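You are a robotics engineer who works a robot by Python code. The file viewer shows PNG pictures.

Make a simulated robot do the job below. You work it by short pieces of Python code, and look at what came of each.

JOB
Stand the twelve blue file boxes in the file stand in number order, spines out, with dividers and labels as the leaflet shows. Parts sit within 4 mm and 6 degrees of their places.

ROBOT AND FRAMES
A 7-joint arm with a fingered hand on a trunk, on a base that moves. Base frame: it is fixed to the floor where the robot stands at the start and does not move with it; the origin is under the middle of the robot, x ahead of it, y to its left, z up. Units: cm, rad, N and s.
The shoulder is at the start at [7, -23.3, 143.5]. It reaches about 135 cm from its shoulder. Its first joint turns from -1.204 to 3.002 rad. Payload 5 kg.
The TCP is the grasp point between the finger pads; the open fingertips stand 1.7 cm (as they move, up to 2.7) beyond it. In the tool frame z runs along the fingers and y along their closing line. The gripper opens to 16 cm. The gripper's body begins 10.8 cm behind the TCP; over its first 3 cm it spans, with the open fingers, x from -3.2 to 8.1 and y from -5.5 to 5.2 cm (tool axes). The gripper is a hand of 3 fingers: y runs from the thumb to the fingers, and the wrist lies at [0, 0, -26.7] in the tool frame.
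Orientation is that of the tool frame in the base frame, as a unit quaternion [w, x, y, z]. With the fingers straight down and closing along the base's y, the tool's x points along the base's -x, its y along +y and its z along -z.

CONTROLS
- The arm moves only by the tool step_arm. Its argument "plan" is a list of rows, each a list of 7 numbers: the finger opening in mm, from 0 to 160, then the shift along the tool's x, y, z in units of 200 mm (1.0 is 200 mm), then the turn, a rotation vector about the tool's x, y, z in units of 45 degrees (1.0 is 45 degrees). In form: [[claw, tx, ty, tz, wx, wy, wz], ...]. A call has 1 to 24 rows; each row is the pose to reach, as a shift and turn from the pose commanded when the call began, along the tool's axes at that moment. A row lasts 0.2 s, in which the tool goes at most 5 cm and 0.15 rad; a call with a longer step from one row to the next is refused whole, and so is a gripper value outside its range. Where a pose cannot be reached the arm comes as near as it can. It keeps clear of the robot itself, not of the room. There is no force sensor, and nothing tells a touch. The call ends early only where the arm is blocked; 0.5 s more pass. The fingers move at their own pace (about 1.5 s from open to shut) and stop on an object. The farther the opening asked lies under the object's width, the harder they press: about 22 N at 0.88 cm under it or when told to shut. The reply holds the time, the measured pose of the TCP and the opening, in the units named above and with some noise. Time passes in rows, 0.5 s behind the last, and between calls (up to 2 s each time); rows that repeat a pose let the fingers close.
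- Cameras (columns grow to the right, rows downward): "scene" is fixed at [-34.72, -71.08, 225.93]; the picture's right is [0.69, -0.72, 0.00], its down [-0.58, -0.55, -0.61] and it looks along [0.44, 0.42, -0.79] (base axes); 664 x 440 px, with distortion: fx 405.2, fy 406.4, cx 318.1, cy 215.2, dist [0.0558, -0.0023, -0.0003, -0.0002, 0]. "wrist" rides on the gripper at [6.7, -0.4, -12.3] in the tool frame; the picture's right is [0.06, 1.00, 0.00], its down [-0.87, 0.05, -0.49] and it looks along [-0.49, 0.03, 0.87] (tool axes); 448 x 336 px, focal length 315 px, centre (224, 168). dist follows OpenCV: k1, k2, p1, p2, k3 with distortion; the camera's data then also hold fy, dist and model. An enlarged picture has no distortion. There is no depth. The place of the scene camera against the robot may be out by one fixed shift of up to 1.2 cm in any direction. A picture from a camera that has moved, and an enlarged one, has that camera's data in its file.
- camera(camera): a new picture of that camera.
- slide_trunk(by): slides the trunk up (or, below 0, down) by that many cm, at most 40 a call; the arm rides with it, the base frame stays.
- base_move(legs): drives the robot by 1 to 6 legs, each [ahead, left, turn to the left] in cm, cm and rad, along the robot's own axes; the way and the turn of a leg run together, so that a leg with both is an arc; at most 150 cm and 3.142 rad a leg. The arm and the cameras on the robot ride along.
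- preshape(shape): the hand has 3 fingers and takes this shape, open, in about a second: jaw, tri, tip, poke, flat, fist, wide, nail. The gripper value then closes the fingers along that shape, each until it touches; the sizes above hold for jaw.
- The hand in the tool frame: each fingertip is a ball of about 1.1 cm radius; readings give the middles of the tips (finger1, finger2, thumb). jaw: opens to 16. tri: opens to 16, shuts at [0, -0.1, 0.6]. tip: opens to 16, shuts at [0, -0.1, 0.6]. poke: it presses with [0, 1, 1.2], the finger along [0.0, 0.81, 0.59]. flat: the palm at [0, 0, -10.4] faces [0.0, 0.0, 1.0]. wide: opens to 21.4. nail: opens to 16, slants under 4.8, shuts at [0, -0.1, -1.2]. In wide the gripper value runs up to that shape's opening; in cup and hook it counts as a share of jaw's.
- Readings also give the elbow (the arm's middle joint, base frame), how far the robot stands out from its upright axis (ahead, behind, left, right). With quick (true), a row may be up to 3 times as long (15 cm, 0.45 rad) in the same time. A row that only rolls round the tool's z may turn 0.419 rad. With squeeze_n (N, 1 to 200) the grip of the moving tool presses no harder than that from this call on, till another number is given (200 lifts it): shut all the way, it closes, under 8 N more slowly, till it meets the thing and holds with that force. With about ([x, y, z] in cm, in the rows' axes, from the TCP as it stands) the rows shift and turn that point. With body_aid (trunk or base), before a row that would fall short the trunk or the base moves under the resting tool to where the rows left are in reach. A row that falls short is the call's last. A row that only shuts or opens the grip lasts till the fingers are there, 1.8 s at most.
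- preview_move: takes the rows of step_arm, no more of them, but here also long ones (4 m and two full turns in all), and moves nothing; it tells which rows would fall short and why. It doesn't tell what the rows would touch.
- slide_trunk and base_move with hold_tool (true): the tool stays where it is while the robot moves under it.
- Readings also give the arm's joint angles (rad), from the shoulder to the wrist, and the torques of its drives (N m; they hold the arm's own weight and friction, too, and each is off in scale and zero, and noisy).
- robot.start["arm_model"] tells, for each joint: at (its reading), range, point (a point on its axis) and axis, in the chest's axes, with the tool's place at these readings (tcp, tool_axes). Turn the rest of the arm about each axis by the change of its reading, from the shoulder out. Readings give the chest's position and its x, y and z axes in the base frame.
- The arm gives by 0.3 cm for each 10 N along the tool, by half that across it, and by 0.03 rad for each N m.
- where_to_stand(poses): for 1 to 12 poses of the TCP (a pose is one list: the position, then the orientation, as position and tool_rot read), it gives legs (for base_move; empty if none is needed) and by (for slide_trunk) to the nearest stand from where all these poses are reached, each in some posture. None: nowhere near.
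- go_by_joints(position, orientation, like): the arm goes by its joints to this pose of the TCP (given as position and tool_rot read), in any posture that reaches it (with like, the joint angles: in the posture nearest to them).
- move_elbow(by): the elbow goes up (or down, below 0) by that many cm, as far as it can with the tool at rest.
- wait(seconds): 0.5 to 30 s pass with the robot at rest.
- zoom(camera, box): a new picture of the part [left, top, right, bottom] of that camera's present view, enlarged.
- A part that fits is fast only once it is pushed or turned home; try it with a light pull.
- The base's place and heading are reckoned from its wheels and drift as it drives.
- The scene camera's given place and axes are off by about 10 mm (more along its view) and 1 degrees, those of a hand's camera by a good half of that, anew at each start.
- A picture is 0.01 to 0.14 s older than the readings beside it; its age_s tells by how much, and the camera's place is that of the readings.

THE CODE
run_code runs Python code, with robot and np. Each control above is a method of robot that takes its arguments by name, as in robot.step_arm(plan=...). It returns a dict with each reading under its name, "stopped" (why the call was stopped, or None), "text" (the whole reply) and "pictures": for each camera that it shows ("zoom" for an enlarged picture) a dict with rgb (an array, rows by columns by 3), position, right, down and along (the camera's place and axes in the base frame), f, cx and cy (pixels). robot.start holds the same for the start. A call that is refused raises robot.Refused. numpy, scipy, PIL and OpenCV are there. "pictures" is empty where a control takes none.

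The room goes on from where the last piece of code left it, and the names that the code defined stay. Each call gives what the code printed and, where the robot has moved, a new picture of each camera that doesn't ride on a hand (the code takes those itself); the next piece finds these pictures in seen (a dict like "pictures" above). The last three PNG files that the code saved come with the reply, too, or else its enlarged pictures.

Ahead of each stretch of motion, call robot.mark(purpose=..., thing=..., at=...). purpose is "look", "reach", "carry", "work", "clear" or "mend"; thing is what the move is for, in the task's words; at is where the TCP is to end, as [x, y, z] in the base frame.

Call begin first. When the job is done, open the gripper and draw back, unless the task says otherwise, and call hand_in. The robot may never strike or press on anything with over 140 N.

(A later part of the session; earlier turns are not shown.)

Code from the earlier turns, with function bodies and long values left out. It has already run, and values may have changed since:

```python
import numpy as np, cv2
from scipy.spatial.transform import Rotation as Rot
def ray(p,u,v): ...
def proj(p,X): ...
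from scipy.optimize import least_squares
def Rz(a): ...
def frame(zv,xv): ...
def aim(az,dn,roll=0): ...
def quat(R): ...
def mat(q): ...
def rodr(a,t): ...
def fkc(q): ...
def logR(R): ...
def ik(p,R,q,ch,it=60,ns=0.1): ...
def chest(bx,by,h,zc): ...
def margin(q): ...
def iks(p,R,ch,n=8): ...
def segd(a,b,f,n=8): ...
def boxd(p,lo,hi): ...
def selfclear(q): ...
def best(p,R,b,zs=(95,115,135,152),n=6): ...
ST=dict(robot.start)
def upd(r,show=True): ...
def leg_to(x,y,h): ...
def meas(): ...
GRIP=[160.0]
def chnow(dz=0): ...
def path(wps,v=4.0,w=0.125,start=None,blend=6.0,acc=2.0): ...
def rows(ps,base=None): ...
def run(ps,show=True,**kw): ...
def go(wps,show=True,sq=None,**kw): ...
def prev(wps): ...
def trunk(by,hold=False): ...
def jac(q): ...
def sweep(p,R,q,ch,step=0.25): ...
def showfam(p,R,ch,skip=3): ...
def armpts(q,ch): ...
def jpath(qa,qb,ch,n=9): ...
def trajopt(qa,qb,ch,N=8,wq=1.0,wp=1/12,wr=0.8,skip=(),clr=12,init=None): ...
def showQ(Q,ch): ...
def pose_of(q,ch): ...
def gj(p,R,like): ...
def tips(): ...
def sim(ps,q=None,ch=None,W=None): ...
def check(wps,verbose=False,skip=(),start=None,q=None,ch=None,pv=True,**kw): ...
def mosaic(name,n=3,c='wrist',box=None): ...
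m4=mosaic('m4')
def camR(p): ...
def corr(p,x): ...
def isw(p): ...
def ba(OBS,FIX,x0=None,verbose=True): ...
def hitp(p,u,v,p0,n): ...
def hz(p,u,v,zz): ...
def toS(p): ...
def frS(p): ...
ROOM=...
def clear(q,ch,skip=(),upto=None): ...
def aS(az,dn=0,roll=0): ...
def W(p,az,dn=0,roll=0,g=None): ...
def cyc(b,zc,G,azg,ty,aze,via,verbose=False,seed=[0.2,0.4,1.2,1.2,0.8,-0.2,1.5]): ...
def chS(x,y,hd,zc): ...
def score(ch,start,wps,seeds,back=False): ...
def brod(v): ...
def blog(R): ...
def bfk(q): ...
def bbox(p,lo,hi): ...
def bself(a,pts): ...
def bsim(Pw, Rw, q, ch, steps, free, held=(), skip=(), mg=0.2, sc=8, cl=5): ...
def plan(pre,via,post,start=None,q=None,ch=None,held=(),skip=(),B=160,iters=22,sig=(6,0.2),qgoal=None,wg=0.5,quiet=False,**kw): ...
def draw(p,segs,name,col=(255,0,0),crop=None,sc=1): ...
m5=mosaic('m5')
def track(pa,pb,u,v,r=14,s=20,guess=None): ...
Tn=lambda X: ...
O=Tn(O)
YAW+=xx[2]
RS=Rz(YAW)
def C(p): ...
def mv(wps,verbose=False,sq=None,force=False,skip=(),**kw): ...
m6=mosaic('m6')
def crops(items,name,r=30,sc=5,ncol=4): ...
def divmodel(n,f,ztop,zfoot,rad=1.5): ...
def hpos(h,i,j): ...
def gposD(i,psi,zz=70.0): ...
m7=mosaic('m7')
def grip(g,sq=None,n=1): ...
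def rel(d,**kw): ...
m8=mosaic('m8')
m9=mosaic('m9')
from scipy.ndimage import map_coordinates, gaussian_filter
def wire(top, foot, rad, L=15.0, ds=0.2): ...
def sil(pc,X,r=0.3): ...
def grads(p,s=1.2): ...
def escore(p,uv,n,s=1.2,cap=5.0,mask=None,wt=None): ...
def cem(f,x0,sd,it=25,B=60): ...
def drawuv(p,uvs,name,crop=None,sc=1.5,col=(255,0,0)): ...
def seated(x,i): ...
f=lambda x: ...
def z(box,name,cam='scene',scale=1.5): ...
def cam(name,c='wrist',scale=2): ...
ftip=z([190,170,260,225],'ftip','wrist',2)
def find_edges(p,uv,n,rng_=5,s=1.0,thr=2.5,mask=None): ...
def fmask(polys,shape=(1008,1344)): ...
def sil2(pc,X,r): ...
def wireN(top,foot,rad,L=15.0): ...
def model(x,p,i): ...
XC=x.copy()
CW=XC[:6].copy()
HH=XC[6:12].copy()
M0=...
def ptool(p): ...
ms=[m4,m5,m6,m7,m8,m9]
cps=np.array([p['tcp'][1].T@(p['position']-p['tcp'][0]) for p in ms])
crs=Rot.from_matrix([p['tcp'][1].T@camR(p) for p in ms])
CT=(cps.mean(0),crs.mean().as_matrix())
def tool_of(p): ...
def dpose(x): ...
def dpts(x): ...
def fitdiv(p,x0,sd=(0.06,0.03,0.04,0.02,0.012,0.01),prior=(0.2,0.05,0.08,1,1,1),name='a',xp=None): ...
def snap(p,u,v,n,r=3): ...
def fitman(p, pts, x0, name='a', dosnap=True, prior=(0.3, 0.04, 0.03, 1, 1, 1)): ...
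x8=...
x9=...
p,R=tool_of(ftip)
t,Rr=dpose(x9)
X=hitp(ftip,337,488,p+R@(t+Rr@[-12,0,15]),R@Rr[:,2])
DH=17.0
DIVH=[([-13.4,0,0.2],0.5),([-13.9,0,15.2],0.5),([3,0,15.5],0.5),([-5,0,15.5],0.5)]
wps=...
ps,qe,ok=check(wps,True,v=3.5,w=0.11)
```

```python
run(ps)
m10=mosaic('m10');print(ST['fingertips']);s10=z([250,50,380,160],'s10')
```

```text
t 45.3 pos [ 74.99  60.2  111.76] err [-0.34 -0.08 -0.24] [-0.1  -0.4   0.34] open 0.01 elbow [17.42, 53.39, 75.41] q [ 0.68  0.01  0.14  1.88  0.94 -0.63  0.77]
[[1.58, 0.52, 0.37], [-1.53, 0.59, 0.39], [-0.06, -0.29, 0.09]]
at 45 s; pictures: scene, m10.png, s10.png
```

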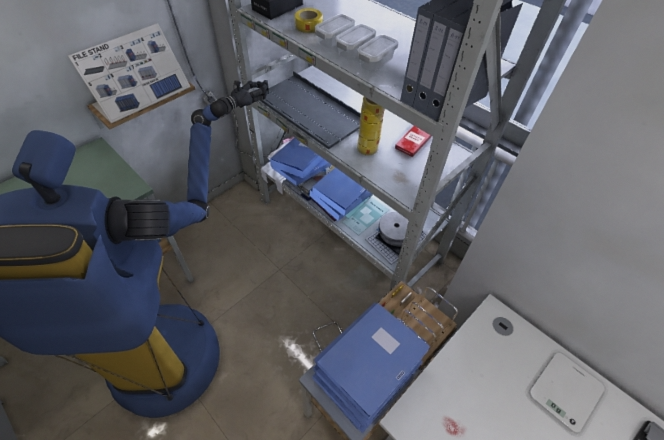

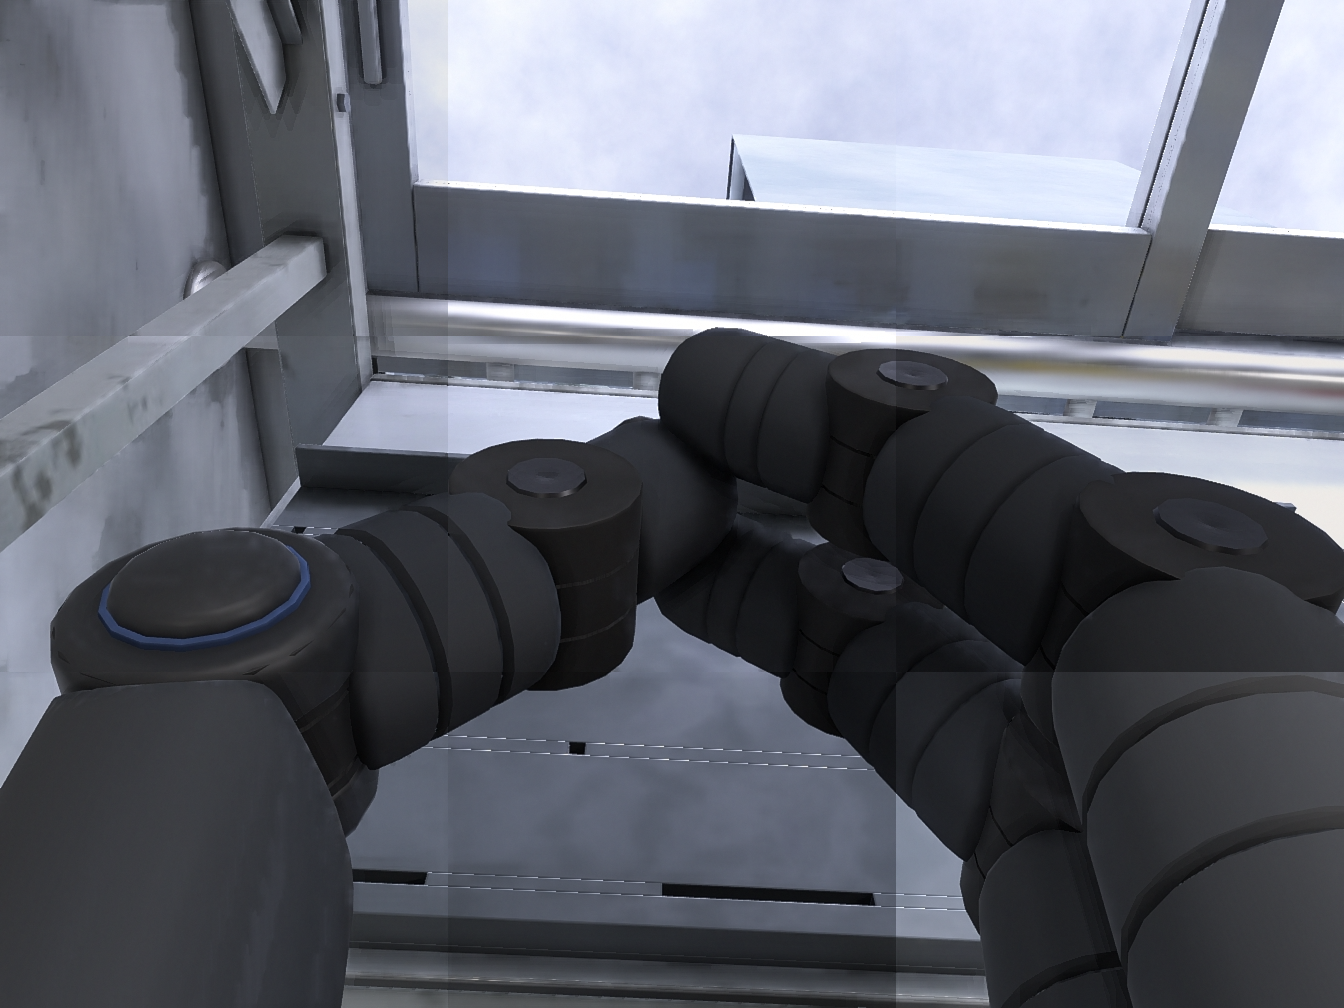

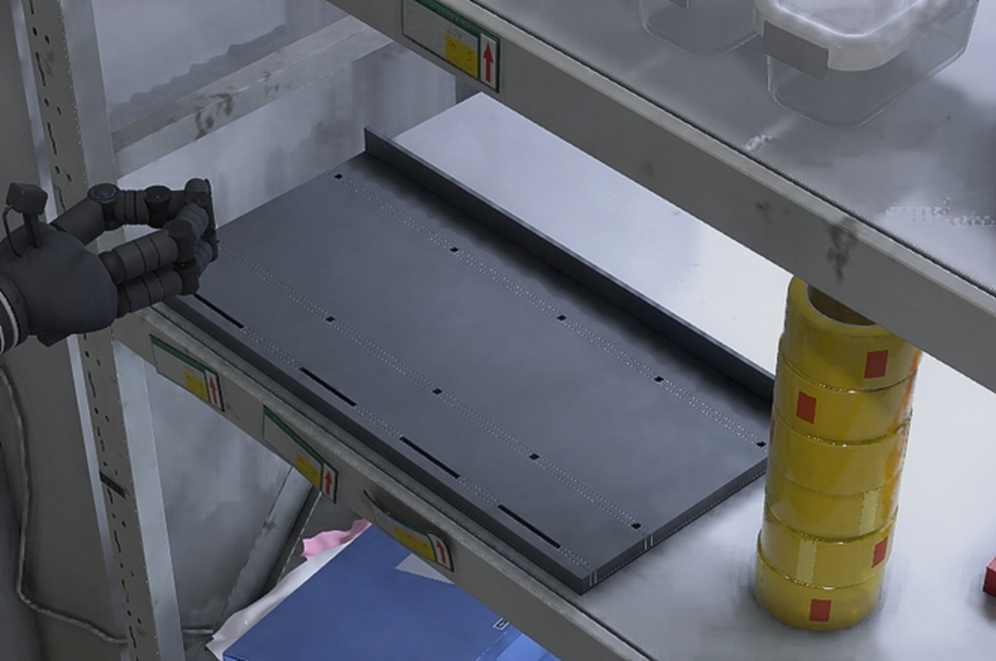

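```python
f1=z([290,300,375,375],'f1');z([375,275,470,350],'b');z([295,295,445,440],'c')
```

```text
at 45 s; pictures: f1.png, b.png, c.png
```

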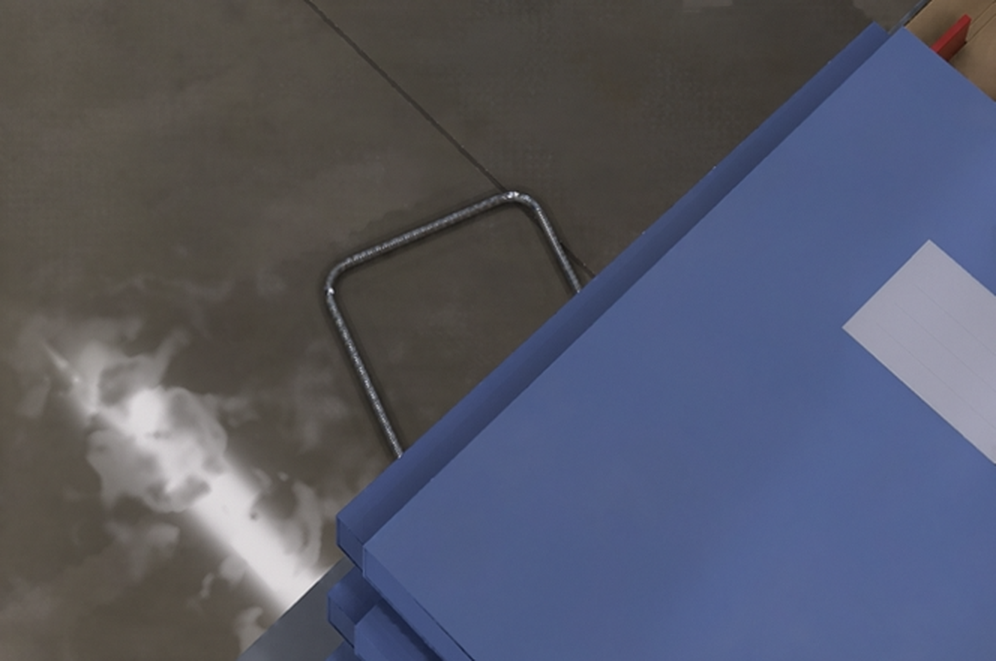

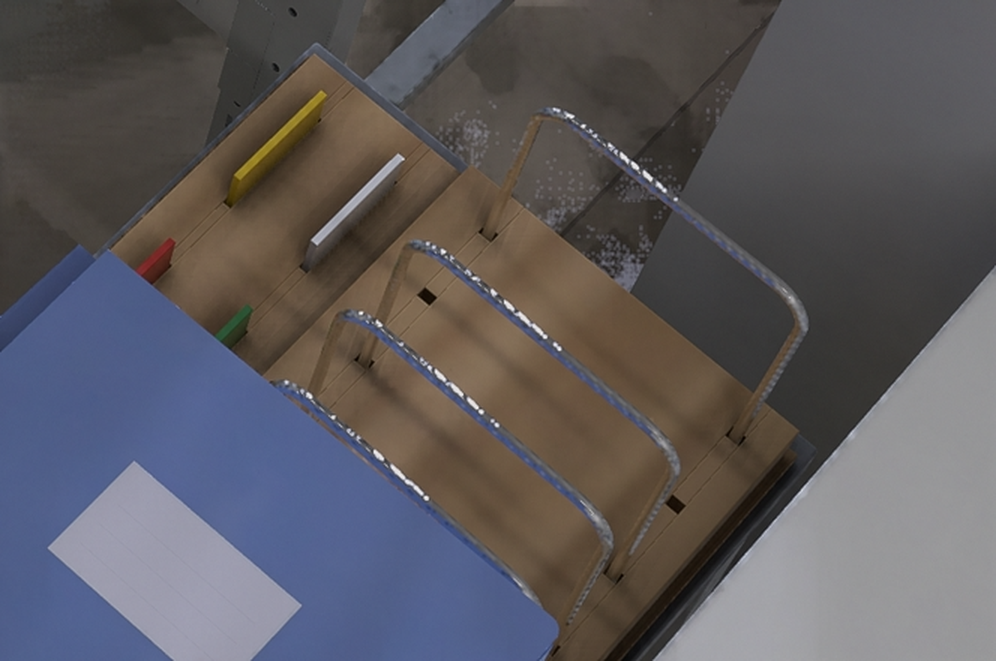

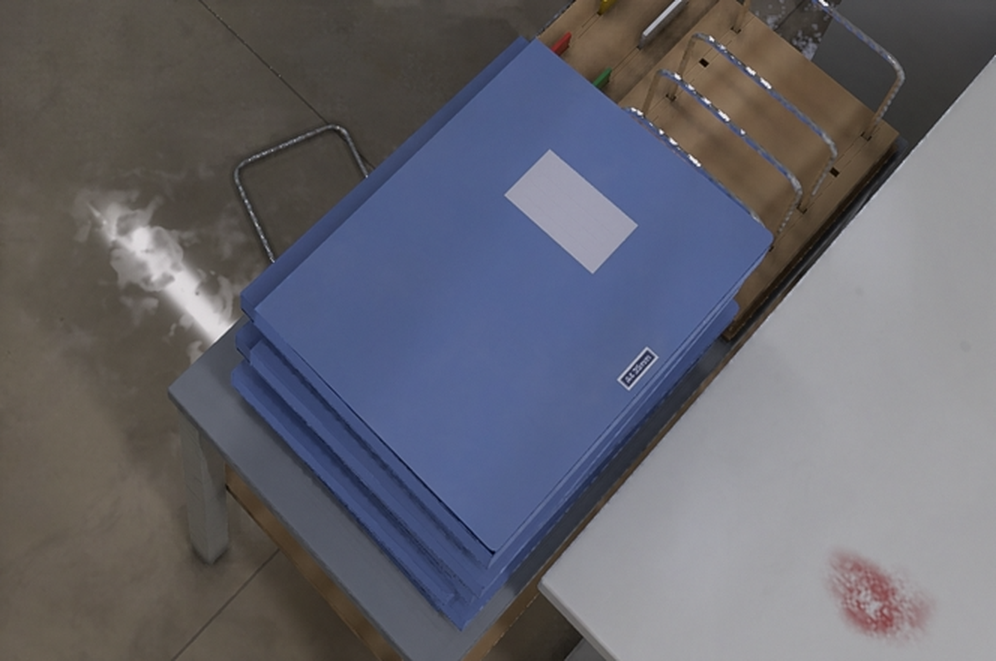

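```python
for u,v in [(322,274),(525,187),(401,456),(578,291)]:print(toS(hz(f1,u,v,0.3)))
crops([(m10,578,748),(m10,299,530),(m10,662,889),(m10,875,899),(m10,425,879),(m10,297,447),(m10,301,486),(m10,1290,507)],'a',r=25)
for u,v in [(578,748),(299,530),(662,889),(875,899),(425,879),(301,486),(600,914)]:print(toS(hz(m10,u,v,92.3)))
```

```text
[-43.78 -34.09   0.3 ]
[-29.99 -39.02   0.3 ]
[-48.38 -46.22   0.3 ]
[-32.58 -46.41   0.3 ]
[ 7.6  39.41 92.3 ]
[22.29 55.16 92.3 ]
[ 1.3  36.08 92.3 ]
[ 1.3  28.94 92.3 ]
[ 1.26 43.88 92.3 ]
[26.93 56.63 92.3 ]
[ 0.24 38.06 92.3 ]
at 45 s; pictures: a.png
```

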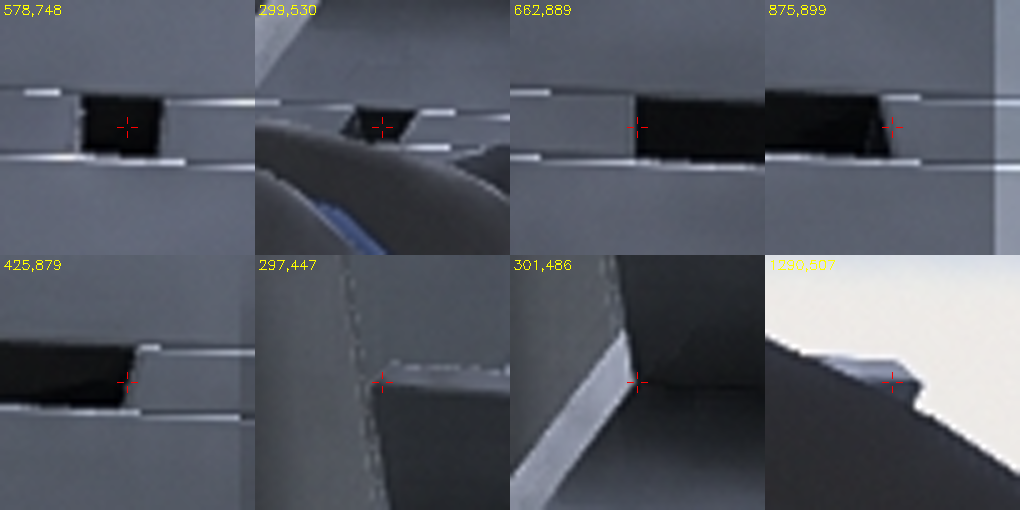

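```python
for zc in (116.8,100,90):
    ch=chnow(zc-ST['chest position'][2])
    for p,R in [W([-37,-36.5,0.5],-20,90),W([-37,-36.5,22],-20,85)]:
        o=iks(p,R,ch,8);print(zc,[(round(m,2),q.round(1).tolist(),round(selfclear(q))) for m,q,e in o[:3]])
wps,qe,c=plan([W([-12,35,112],0)],[W([-22,10,95],-15,20),W([-30,-15,70],-22,50)],[W([-35,-30,48],-20,75)],cl=6)
ps,qe,ok=check(wps,True)
```

```text
116.8 []
116.8 [(np.float64(0.97), [-0.0, 1.3, -1.3, 1.3, -0.2, -0.0, -2.0], 24), (np.float64(0.93), [-0.1, 1.3, -1.2, 1.3, -0.2, -0.0, -2.1], 24), (np.float64(0.89), [-0.2, 1.3, -1.0, 1.3, -0.2, -0.0, -2.1], 24)]
100 [(np.float64(1.0), [0.2, 1.2, -1.6, 1.1, -0.2, 0.1, -2.0], 24), (np.float64(0.89), [-0.0, 1.2, -1.2, 1.1, -0.3, 0.1, -2.1], 23), (np.float64(0.87), [-0.1, 1.2, -1.2, 1.1, -0.3, 0.1, -2.1], 23)]
100 [(np.float64(0.9), [0.2, 1.6, -1.5, 1.6, -0.2, -0.1, -2.0], 26), (np.float64(0.9), [-0.1, 1.6, -1.3, 1.6, -0.2, -0.1, -1.9], 26), (np.float64(0.73), [-0.4, 1.6, -1.0, 1.6, -0.1, -0.1, -1.9], 25)]
90 [(np.float64(0.99), [-0.0, 1.4, -1.3, 1.3, -0.2, 0.1, -2.0], 25), (np.float64(0.97), [-0.1, 1.4, -1.2, 1.3, -0.3, 0.1, -2.0], 25), (np.float64(0.87), [0.3, 1.4, -1.7, 1.3, -0.2, 0.1, -1.9], 25)]
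90 [(np.float64(0.74), [0.0, 1.8, -1.4, 1.8, -0.2, -0.1, -1.9], 25), (np.float64(0.64), [-0.5, 1.9, -1.0, 1.8, 0.0, -0.0, -1.8], 25), (np.float64(0.17), [-1.0, 0.8, 0.8, 1.7, -1.2, -0.5, -2.5], 20)]
cost 2.3 margin 0.23 self 5.4 clr 5.6 err 0.0 qend [-0.12  0.16  1.    1.81  1.24 -1.72  0.57]
0 [ 74.  60. 112.] [ 0.67  0.01  0.15  1.88  0.95 -0.64  0.77] e 0.00 self 6.3 elb [17. 54. 75.] clr 16 green 5
3 [ 71.  53. 111.] [ 0.61  0.04  0.2   2.04  1.   -0.75  0.62] e 0.00 self 6.2 elb [16. 50. 73.] clr 20 green 5
6 [ 72.  41. 109.] [ 0.54  0.16  0.33  2.1   0.92 -0.94  0.57] e 0.00 self 8.2 elb [19. 42. 71.] clr 26 mid 14
9 [ 73.  31. 107.] [ 0.44  0.26  0.49  2.12  0.76 -1.1   0.64] e 0.00 self 9.8 elb [19. 35. 69.] clr 23 mid 14
12 [70. 23. 99.] [ 0.35  0.26  0.58  2.15  0.86 -1.2   0.58] e 0.00 self 9.8 elb [16. 31. 67.] clr 22 mid 14
15 [67. 17. 89.] [ 0.24  0.28  0.64  2.14  1.03 -1.29  0.51] e 0.00 self 10.1 elb [12. 26. 65.] clr 21 mid 14
18 [64. 11. 80.] [ 0.14  0.27  0.73  2.09  1.1  -1.38  0.49] e 0.00 self 10.1 elb [ 8. 23. 64.] clr 22 mid 14
21 [60.  5. 71.] [ 0.08  0.24  0.83  2.01  1.11 -1.44  0.48] e 0.00 self 9.6 elb [ 5. 21. 63.] clr 22 mid 14
24 [54.  1. 62.] [-0.03  0.24  0.87  1.95  1.18 -1.56  0.54] e 0.00 self 9.5 elb [ 0. 17. 63.] clr 26 mid 14
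27 [47. -2. 54.] [-0.1   0.19  0.94  1.88  1.22 -1.66  0.58] e 0.00 self 8.7 elb [-4. 16. 62.] clr 31 mid 14
30 [42. -4. 48.] [-0.12  0.16  1.    1.81  1.23 -1.72  0.58] e 0.00 self 8.0 elb [-6. 16. 62.] clr 28 stool 14
30 [42. -4. 48.] [-0.12  0.16  1.    1.81  1.23 -1.72  0.58] e 0.00 self 8.0 elb [-6. 16. 62.] clr 28 stool 14
rows 31 min self 5.9 margin 0.24 err 0.000 clr 16 green 5 qend [-0.12  0.16  1.    1.81  1.23 -1.72  0.58]
every row is in reach
at 45 s; pictures: scene
```

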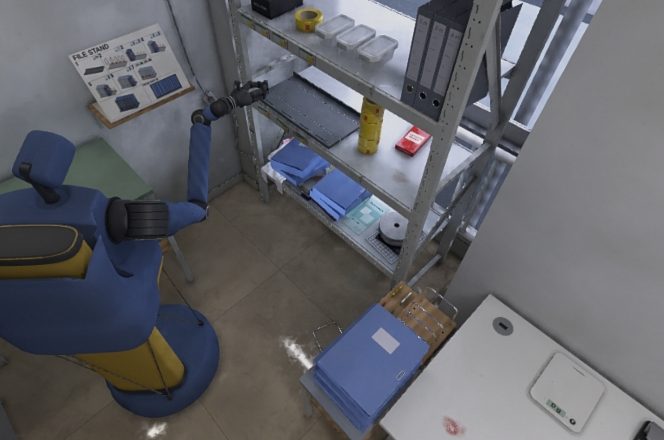

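```python
robot.mark(purpose='mend',thing='dropped divider on the floor',at=list(map(float,frS([-37,-36.5,0.5]))))
r=upd(robot.preshape(shape='tip'));GRIP[0]=160.;print(r['text'])
m11=mosaic('m11');z([195,70,290,135],'b')
```

```text
t 46.2 pos [74.99, 60.19, 111.76] open 15.84 elbow [17.42, 53.39, 75.41] q [ 0.68  0.01  0.14  1.88  0.94 -0.63  0.77] stop None
time_s: 46.2
position: [74.99, 60.19, 111.76]
tool_rot: [0.029, 0.705, -0.027, 0.708]
opening: 15.84
shape: tip
fingertips: [[1.42, 8.0, 1.03], [-1.54, 8.13, 0.96], [0.0, -8.5, 0.83]]
joint angles: [0.677, 0.009, 0.143, 1.878, 0.944, -0.632, 0.768]
joint torques: [43.04, 4.2, -4.09, 11.48, -2.49, 1.24, -0.37]
elbow: [17.42, 53.39, 75.41]
trunk travel left (down, up): [-55.6, 38.4]
robot x, y, heading: [-32.01, 40.21, 0.753]
stands out: [100.4, 28.0, 28.0, 66.2]
chest position: [-31.37, 40.42, 116.58]
chest axes: [[0.7306, 0.6828, -0.0045], [-0.6828, 0.7306, 0.003], [0.0053, 0.0008, 1.0]]
at 46 s; pictures: scene, m11.png, b.png
```

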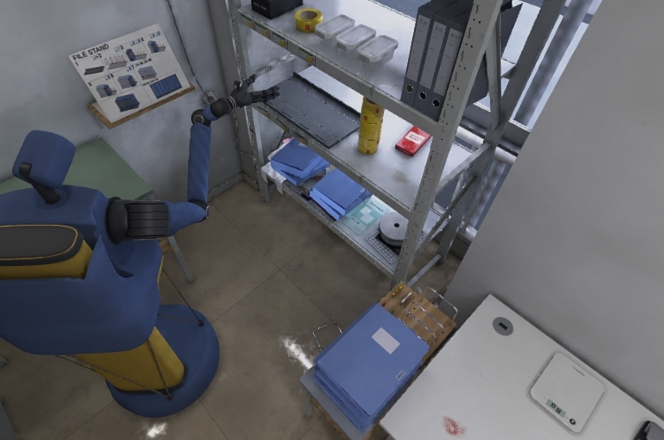

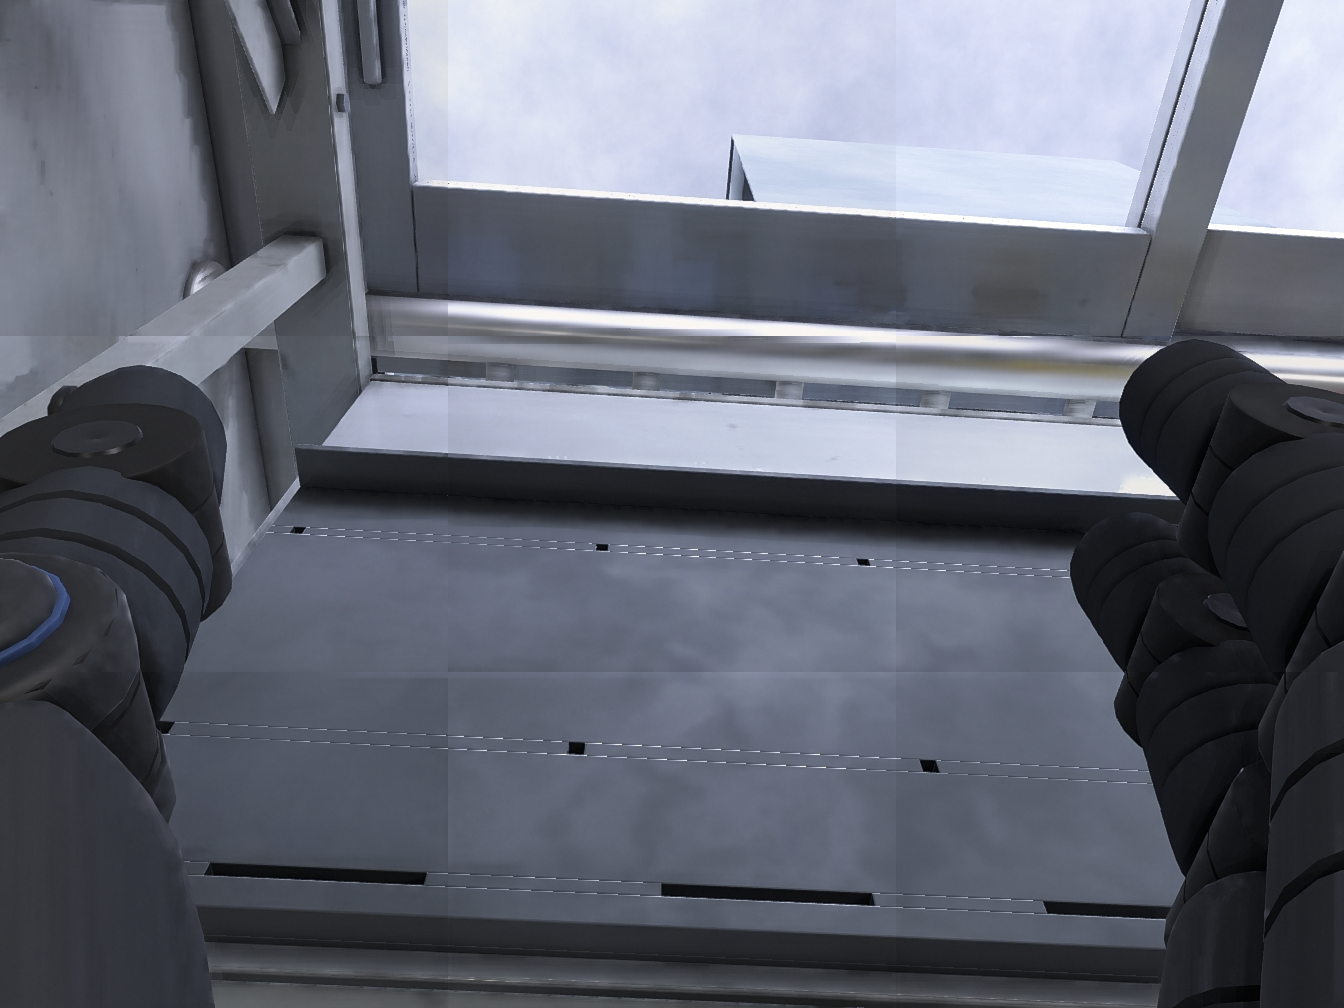

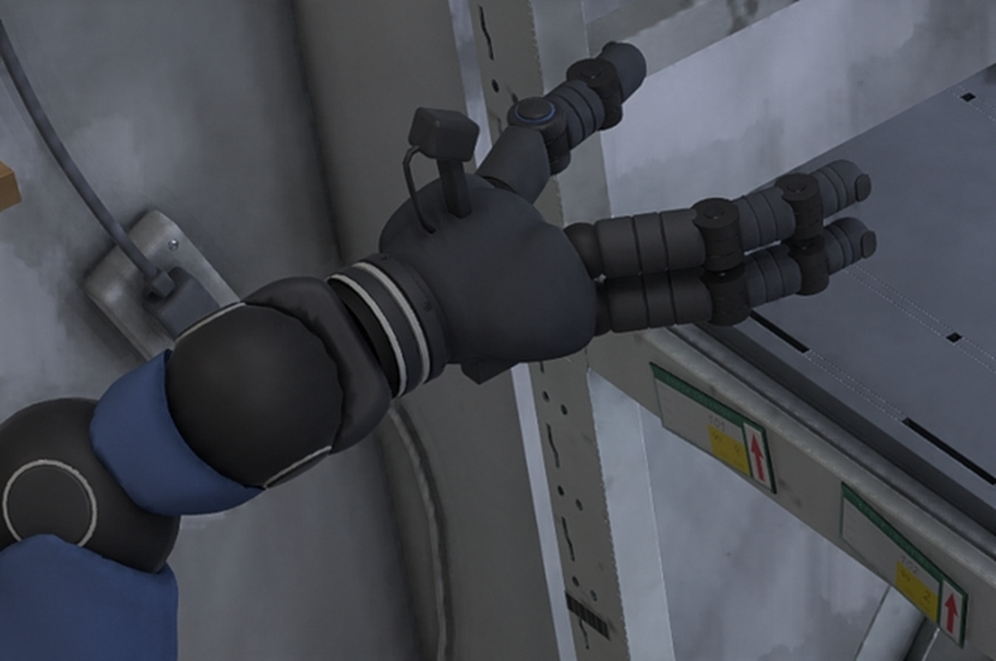

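```python
def blob(p,u,v,r=16):
    g=cv2.cvtColor(p['rgb'],cv2.COLOR_RGB2GRAY).astype(np.float32);u0,v0=int(round(u)),int(round(v))
    if not(r<=u0<g.shape[1]-r and r<=v0<g.shape[0]-r):return None
    w=g[v0-r:v0+r+1,u0-r:u0+r+1];bg=np.median(w);lo=np.percentile(w,1.5)
    if lo>0.55*bg:return None
    a=np.clip((bg-w)/(bg-lo),0,1);n,lab=cv2.connectedComponents((a>0.55).astype(np.uint8));yy,xx=np.mgrid[-r:r+1,-r:r+1]
    c=[(np.hypot(xx[lab==k].mean(),yy[lab==k].mean()),k) for k in range(1,n) if (lab==k).sum()>12]
    if not c:return None
    m=lab==min(c)[1]
    if m[0].any() or m[-1].any() or m[:,0].any() or m[:,-1].any():return None
    m=cv2.dilate(m.astype(np.uint8),np.ones((3,3)))>0;a=np.where(m&(a>0.2),a,0)
    return u0+(a*xx).sum()/a.sum(),v0+(a*yy).sum()/a.sum(),a.sum()
HY=np.array([55.5,39.5,25.5,13.5,1.5]);HX=np.array([7.9,22.9])
ob=[(0,1,299,530),(1,1,602,547),(2,1,863,562),(1,0,577,748),(2,0,929,766)]
ob=[(i,j)+blob(m11,u,v) for i,j,u,v in ob];print(np.array(ob))
def res(x): return np.concatenate([proj(C(m11),np.r_[x[:2],x[2]]+Rz(x[3])@[HX[j],HY[i],0])[0]-[u,v] for i,j,u,v,_ in ob])
o=least_squares(res,np.r_[O[:2],92.3,YAW]);print(o.x[:3],np.degrees(o.x[3]),o.fun,'old',O,np.degrees(YAW));SP=o.x.copy()
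for u,v in [(208,868),(425,879),(661.5,889.5),(873,899),(1044,907),(301,486),(600,914),(1000,523)]:print(Rz(-SP[3])@(hz(m11,u,v,SP[2])-SP[:3]))
for i,j,u,v,_ in ob:print(Rz(-SP[3])@(hz(m11,u,v,SP[2])-SP[:3]))
```

```text
[[  0.     1.   297.79 529.61  68.07]
 [  1.     1.   601.72 546.89  69.01]
 [  2.     1.   862.95 561.65  66.79]
 [  1.     0.   576.2  747.78 178.64]
 [  2.     0.   929.08 765.66 180.2 ]]
[79.16 22.78 91.97] -4.9352766901813645 [-0.18 -0.75  0.01 -0.3  -0.41  0.14  0.73  0.28 -0.31  0.4 ] old [79.11 22.82  0.  ] -4.955554622894902
[ 1.52 51.12  0.  ]
[ 1.49 43.99  0.  ]
[ 1.5  36.11  0.  ]
[ 1.52 28.94  0.  ]
[ 1.51 23.07  0.  ]
[27.5  56.89  0.  ]
[ 0.45 38.1   0.  ]
[28.08 16.42  0.  ]
[22.83 55.47  0.  ]
[22.88 39.5   0.  ]
[22.93 25.47  0.  ]
[ 7.92 39.53  0.  ]
[ 7.93 25.48  0.  ]
at 46 s; pictures: none, as the robot has not moved
```

```python
O=np.r_[SP[:2],0];YAW=SP[3];RS=Rz(YAW);ex,ey=RS[:,0],RS[:,1];ZP=SP[2]
wps,qe,c=plan([],[W([-20,15,98],-15,20,0,60),W([-30,-15,68],-22,50,0,0)],[W([-36,-34,40],-20,78,0,0)],cl=6)
ps,qe,ok=check(wps)
ch=chnow(-17);print('then');check([W([-37,-36.5,0.5],-20,90)],start=W([-36,-34,23],-20,78),q=qe,ch=ch)
if ok:
    run(ps);print(ST['fingertips']);trunk(-17)
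    m12=mosaic('m12');z([290,240,380,340],'b')
```

```text
cost 2.2 margin 0.34 self 6.5 clr 6.3 err 0.0 qend [ 0.09  0.09  1.3   1.64  1.02 -1.53  0.43]
rows 31 min self 6.4 margin 0.35 err 0.000 clr 17 green 5 qend [ 0.09  0.09  1.3   1.64  1.01 -1.53  0.44]
every row is in reach
then
rows 8 min self 6.6 margin 0.47 err 0.000 clr 20 stool 14 qend [ 0.26  0.24  1.63  1.01  0.71 -1.15  0.47]
t 53.9 pos [40.21 -7.8  40.26] err [-0.16  0.2   0.26] [-0.22 -0.18  0.07] open 0.0 elbow [-1.95, 25.55, 61.01] q [ 0.07  0.08  1.28  1.68  1.03 -1.54  0.44]
[[1.48, 0.48, 0.51], [-1.54, 0.54, 0.48], [0.05, -0.43, 0.33]]
t 56.7 pos [40.1, -7.94, 23.21] open 0.0 elbow [-1.52, 25.37, 43.99] q [ 0.07  0.09  1.27  1.67  1.06 -1.55  0.41] stop None
at 62 s; pictures: scene, m12.png, b.png
```

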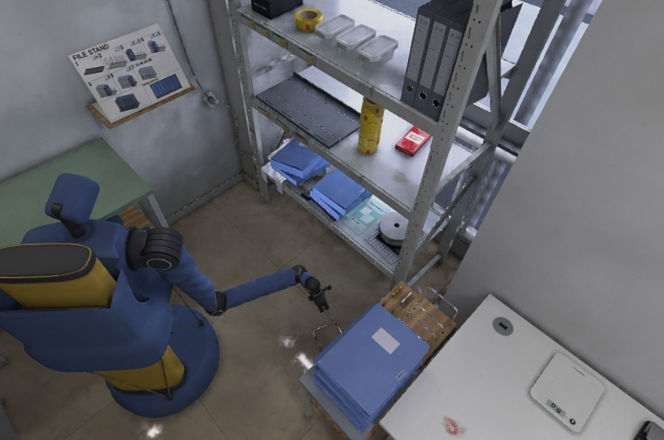

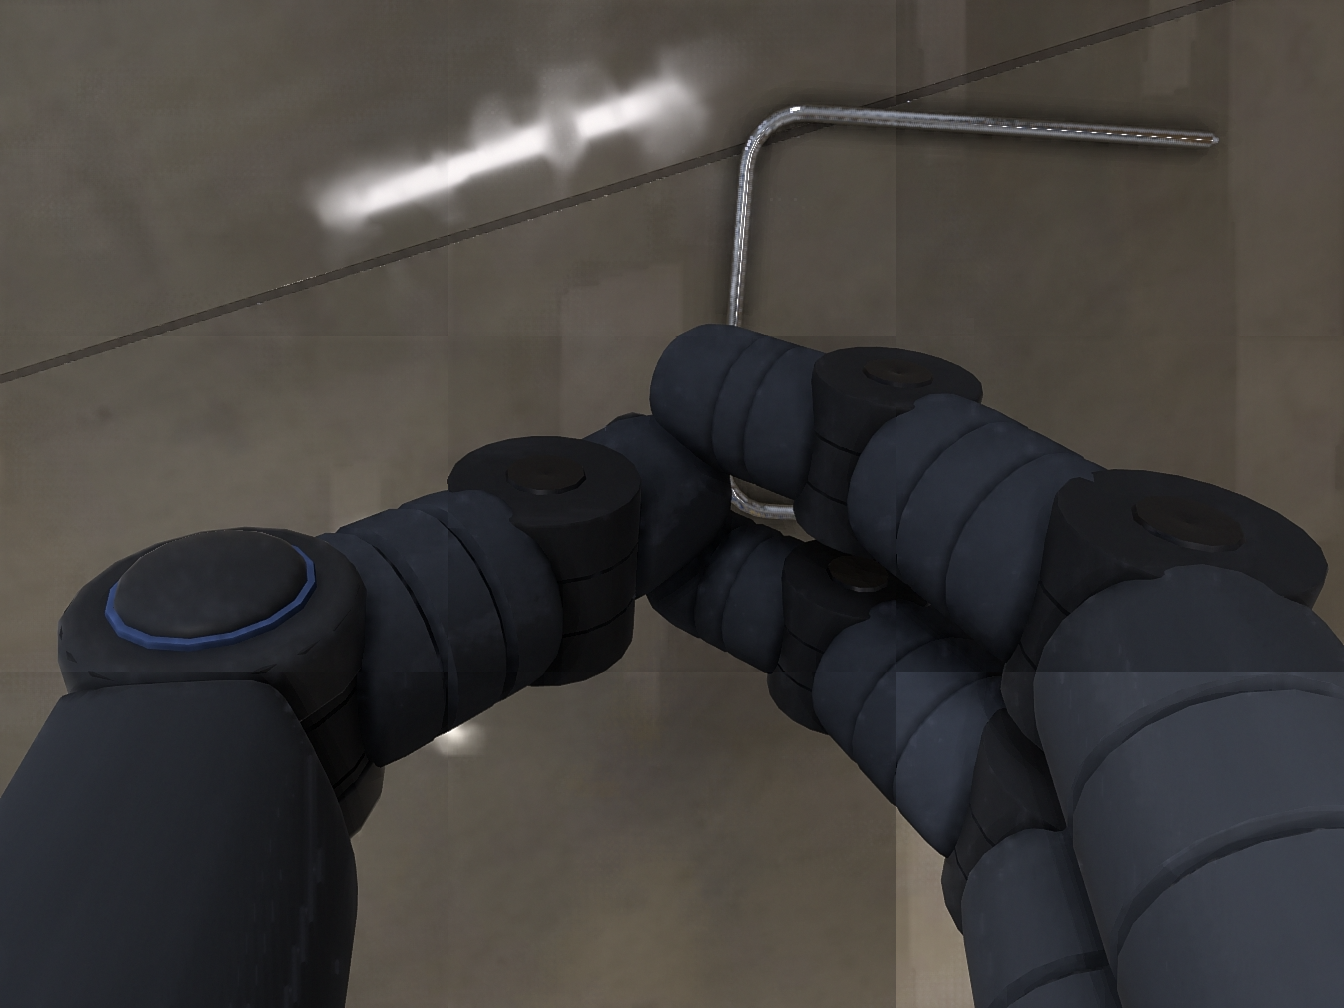

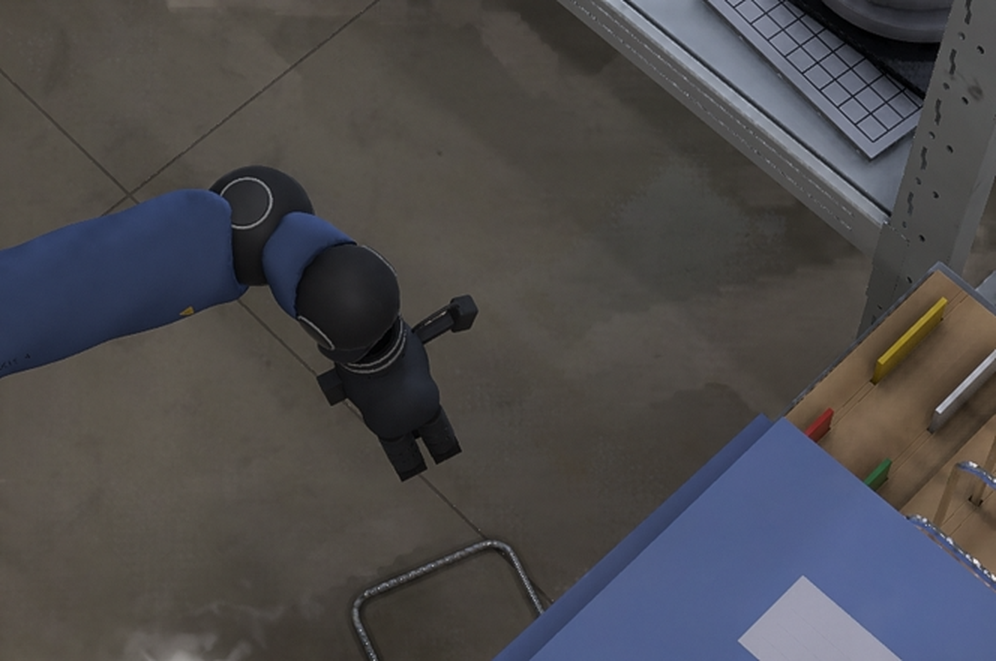

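```python
def fl(p,pts,zz=0.3):
    X=np.array([toS(hz(p,u,v,zz)) for u,v in pts]);print(X);return X
X=fl(m12,[(746,170),(735,315),(850,117),(1217,140),(780,511)])
d=X[1]-X[0];d/=np.linalg.norm(d);n=np.array([-d[1],d[0],0]);print('bar az',np.degrees(np.arctan2(-d[1],-d[0])),'leg len',(X[3]-X[0])@n,'width',(X[4]-X[2])@d)
bc=X[0]+d*(((X[2]+X[4])/2-X[0])@d);print(bc);baz=np.degrees(np.arctan2(-d[1],-d[0]))
r=upd(robot.preshape(shape='nail'));GRIP[0]=160.
ps,qe,ok=check([W([bc[0],bc[1],9],baz,90,0,25)],v=2.5)
ps=[(p,R,max(25.,160-30*(i+1))) for i,(p,R,g) in enumerate(ps)]
if ok: run(ps)
print(ST['fingertips']);m13=mosaic('m13');z([295,270,365,350],'b')
```

```text
[[-31.68 -38.43   0.3 ]
 [-36.61 -36.69   0.3 ]
 [-30.97 -42.49   0.3 ]
 [-35.45 -55.26   0.3 ]
 [-44.72 -36.42   0.3 ]]
bar az -19.398831532814942 leg len 17.130499214230436 width 14.978617096061303
[-36.84 -36.61   0.3 ]
t 65.3 pos [40.25, -7.96, 23.21] open 15.89 elbow [-1.52, 25.37, 43.99] q [ 0.07  0.09  1.27  1.67  1.06 -1.54  0.41] stop None
rows 8 min self 6.8 margin 0.42 err 0.000 clr 19 stool 14 qend [ 0.19  0.2   1.45  1.22  0.91 -1.37  0.41]
every row is in reach
t 68.1 pos [ 39.45 -10.37   9.19] err [0.14 0.16 0.19] [-0.14 -0.09 -0.26] open 2.61 elbow [6.16, 24.46, 45.77] q [ 0.17  0.19  1.43  1.25  0.92 -1.39  0.41]
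[[1.52, 2.18, -1.25], [-1.51, 2.15, -1.15], [-0.07, -2.59, -1.4]]
at 68 s; pictures: scene, m13.png, b.png
```

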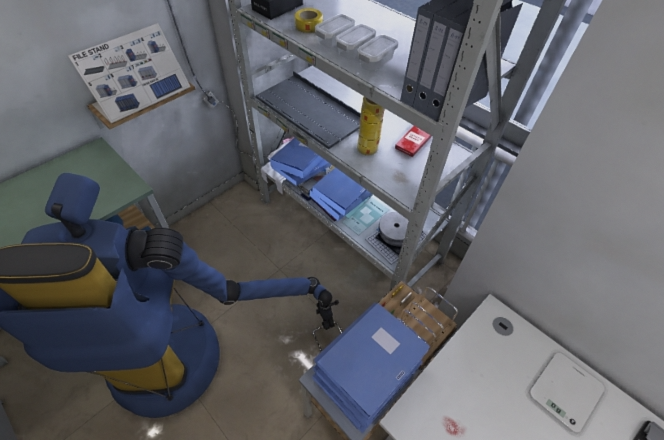

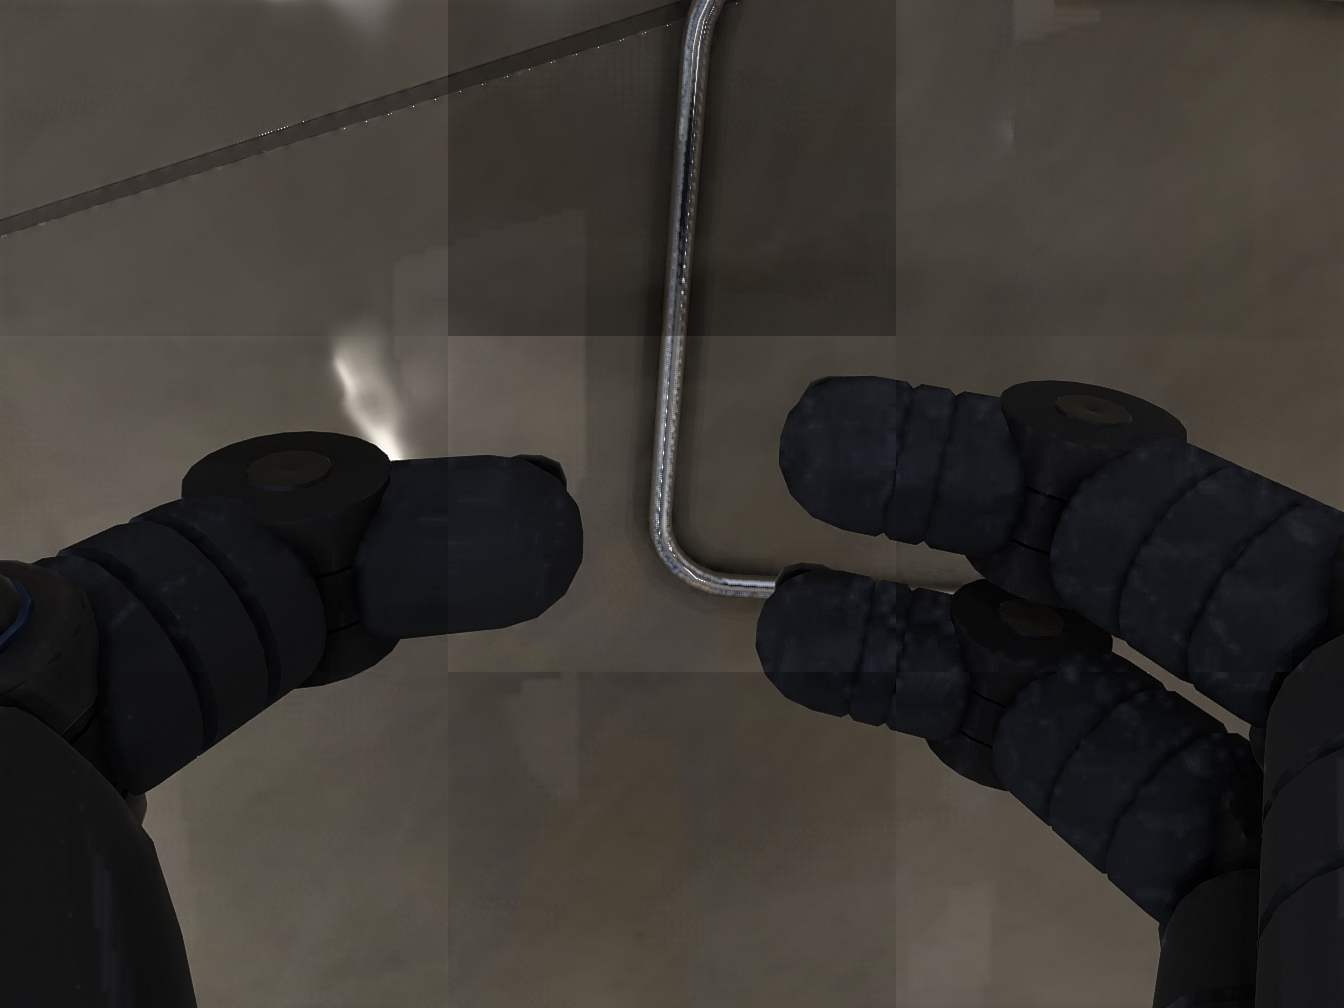

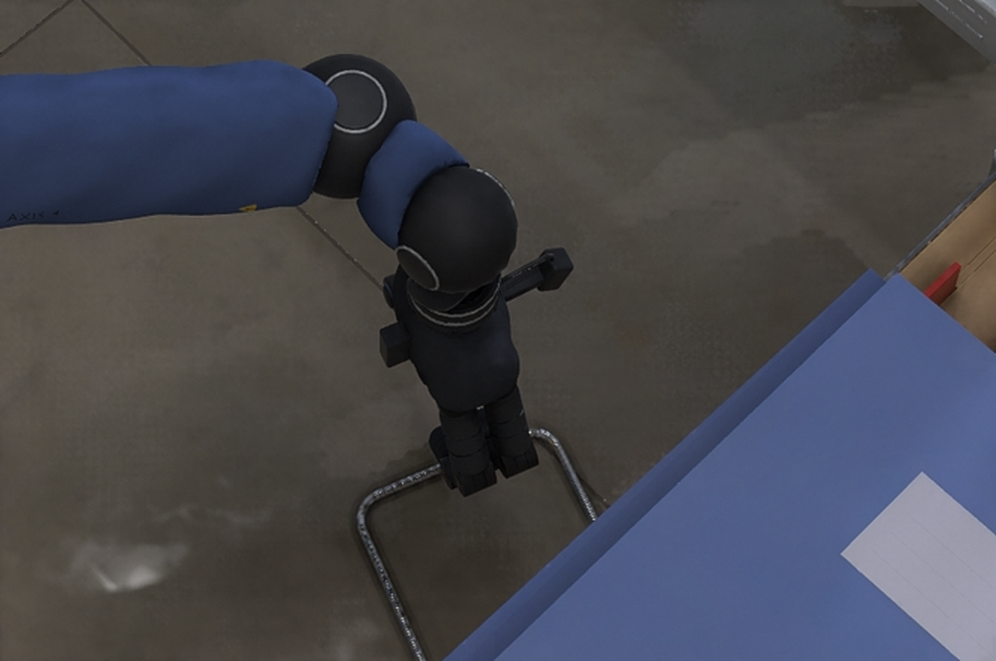

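```python
DH=17.1
X=fl(m13,[(692,80),(661,500),(740,586)]);d=X[0]-X[1];d/=np.linalg.norm(d);up=np.array([-d[1],d[0],0]);cor=X[1]+d*((X[2]-X[1])@d)
gp=cor-up*5.2;gaz=np.degrees(np.arctan2(up[1],up[0]));print(cor,gp,gaz)
Rg=aS(gaz,90);pg=frS([gp[0],gp[1],0])+Rg[:,1]*0.15
mv([(pg+[0,0,3],Rg,16)],v=2.5)
print(ST['fingertips']);m14=mosaic('m14')
```

```text
[[-32.22 -38.04   0.3 ]
 [-41.58 -34.7    0.3 ]
 [-44.75 -36.03   0.3 ]]
[-43.97 -33.85   0.3 ] [-45.72 -38.74   0.3 ] 70.34637807975996
rows 15 min self 6.3 margin 0.47 err 0.000 clr 17 stool 14 qend [ 0.01  0.07  1.52  1.29  0.06 -1.36 -0.4 ]
every row is in reach
t 71.5 pos [ 30.5  -11.7    3.22] err [0.08 0.25 0.22] [-0.    0.    0.25] open 1.6 elbow [-5.4, 23.55, 43.65] q [ 0.01  0.06  1.52  1.32  0.06 -1.38 -0.4 ]
[[1.48, 1.91, -1.05], [-1.45, 1.87, -1.1], [0.01, -1.99, -1.3]]
at 72 s; pictures: scene, m14.png
```

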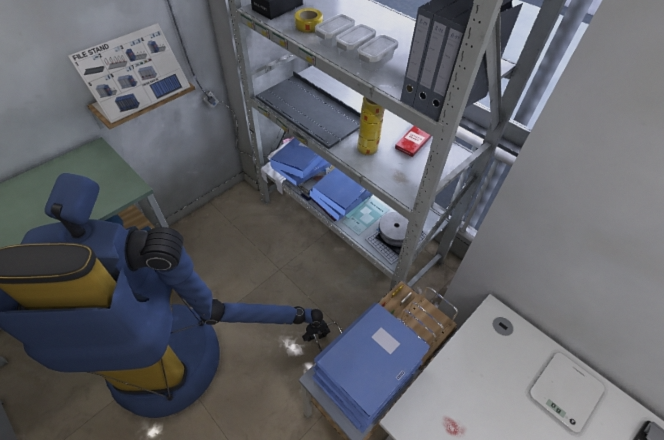

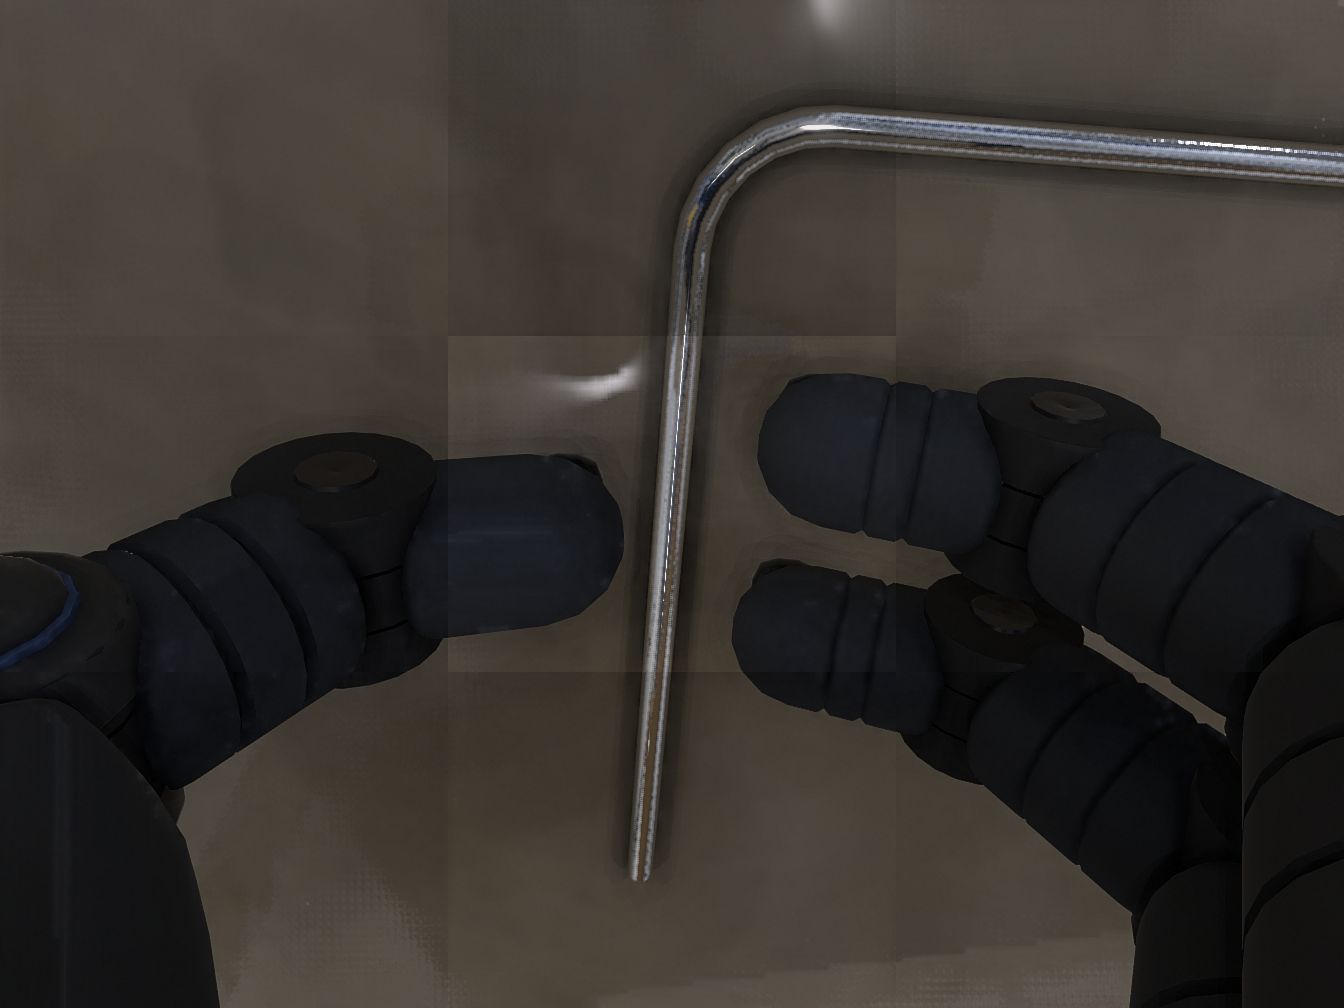

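```python
p,R=tool_of(m14)
for u,v in [(688,290),(641,860),(1100,148)]:print(R.T@(hz(m14,u,v,0.3)-p))
a=hz(m14,688,290,0.3);b=hz(m14,641,860,0.3);w=a+(b-a)*((p-a)@R[:,0])/((b-a)@R[:,0])
tgt=np.r_[(w+R[:,1]*0.08)[:2],-0.1];d=tgt-p;print(d)
tq0=np.array(ST['joint torques']);rel(d,v=0.9);print(np.array(ST['joint torques'])-tq0,ST['fingertips'])
grip(0,sq=5);print(ST['fingertips']);m15=mosaic('m15')
```

```text
[ 2.22 -0.06  2.99]
[-11.59  -0.11   2.99]
[4.87 6.09 2.99]
[ 0.01 -0.   -3.39]
t 73.1 pos [ 30.48 -11.8   -0.15] err [0.05 0.16 0.24] [ 0.06 -0.1   0.19] open 1.61 elbow [-4.3, 22.88, 43.89] q [ 0.02  0.08  1.53  1.23  0.05 -1.31 -0.4 ]
[-0.92 -1.53 -1.2  -0.44  0.38  0.57 -0.07] [[1.55, 1.85, -1.23], [-1.48, 1.82, -1.21], [0.01, -1.99, -1.3]]
t 73.8 pos [ 30.5  -11.82  -0.16] err [0.07 0.14 0.23] [ 0.06 -0.1   0.19] open 0.5 elbow [-4.3, 22.88, 43.89] q [ 0.02  0.08  1.53  1.23  0.05 -1.31 -0.4 ]
[[1.45, 1.27, -1.18], [-1.54, 1.2, -1.2], [0.02, -1.4, -1.33]]
at 74 s; pictures: scene, m15.png
```

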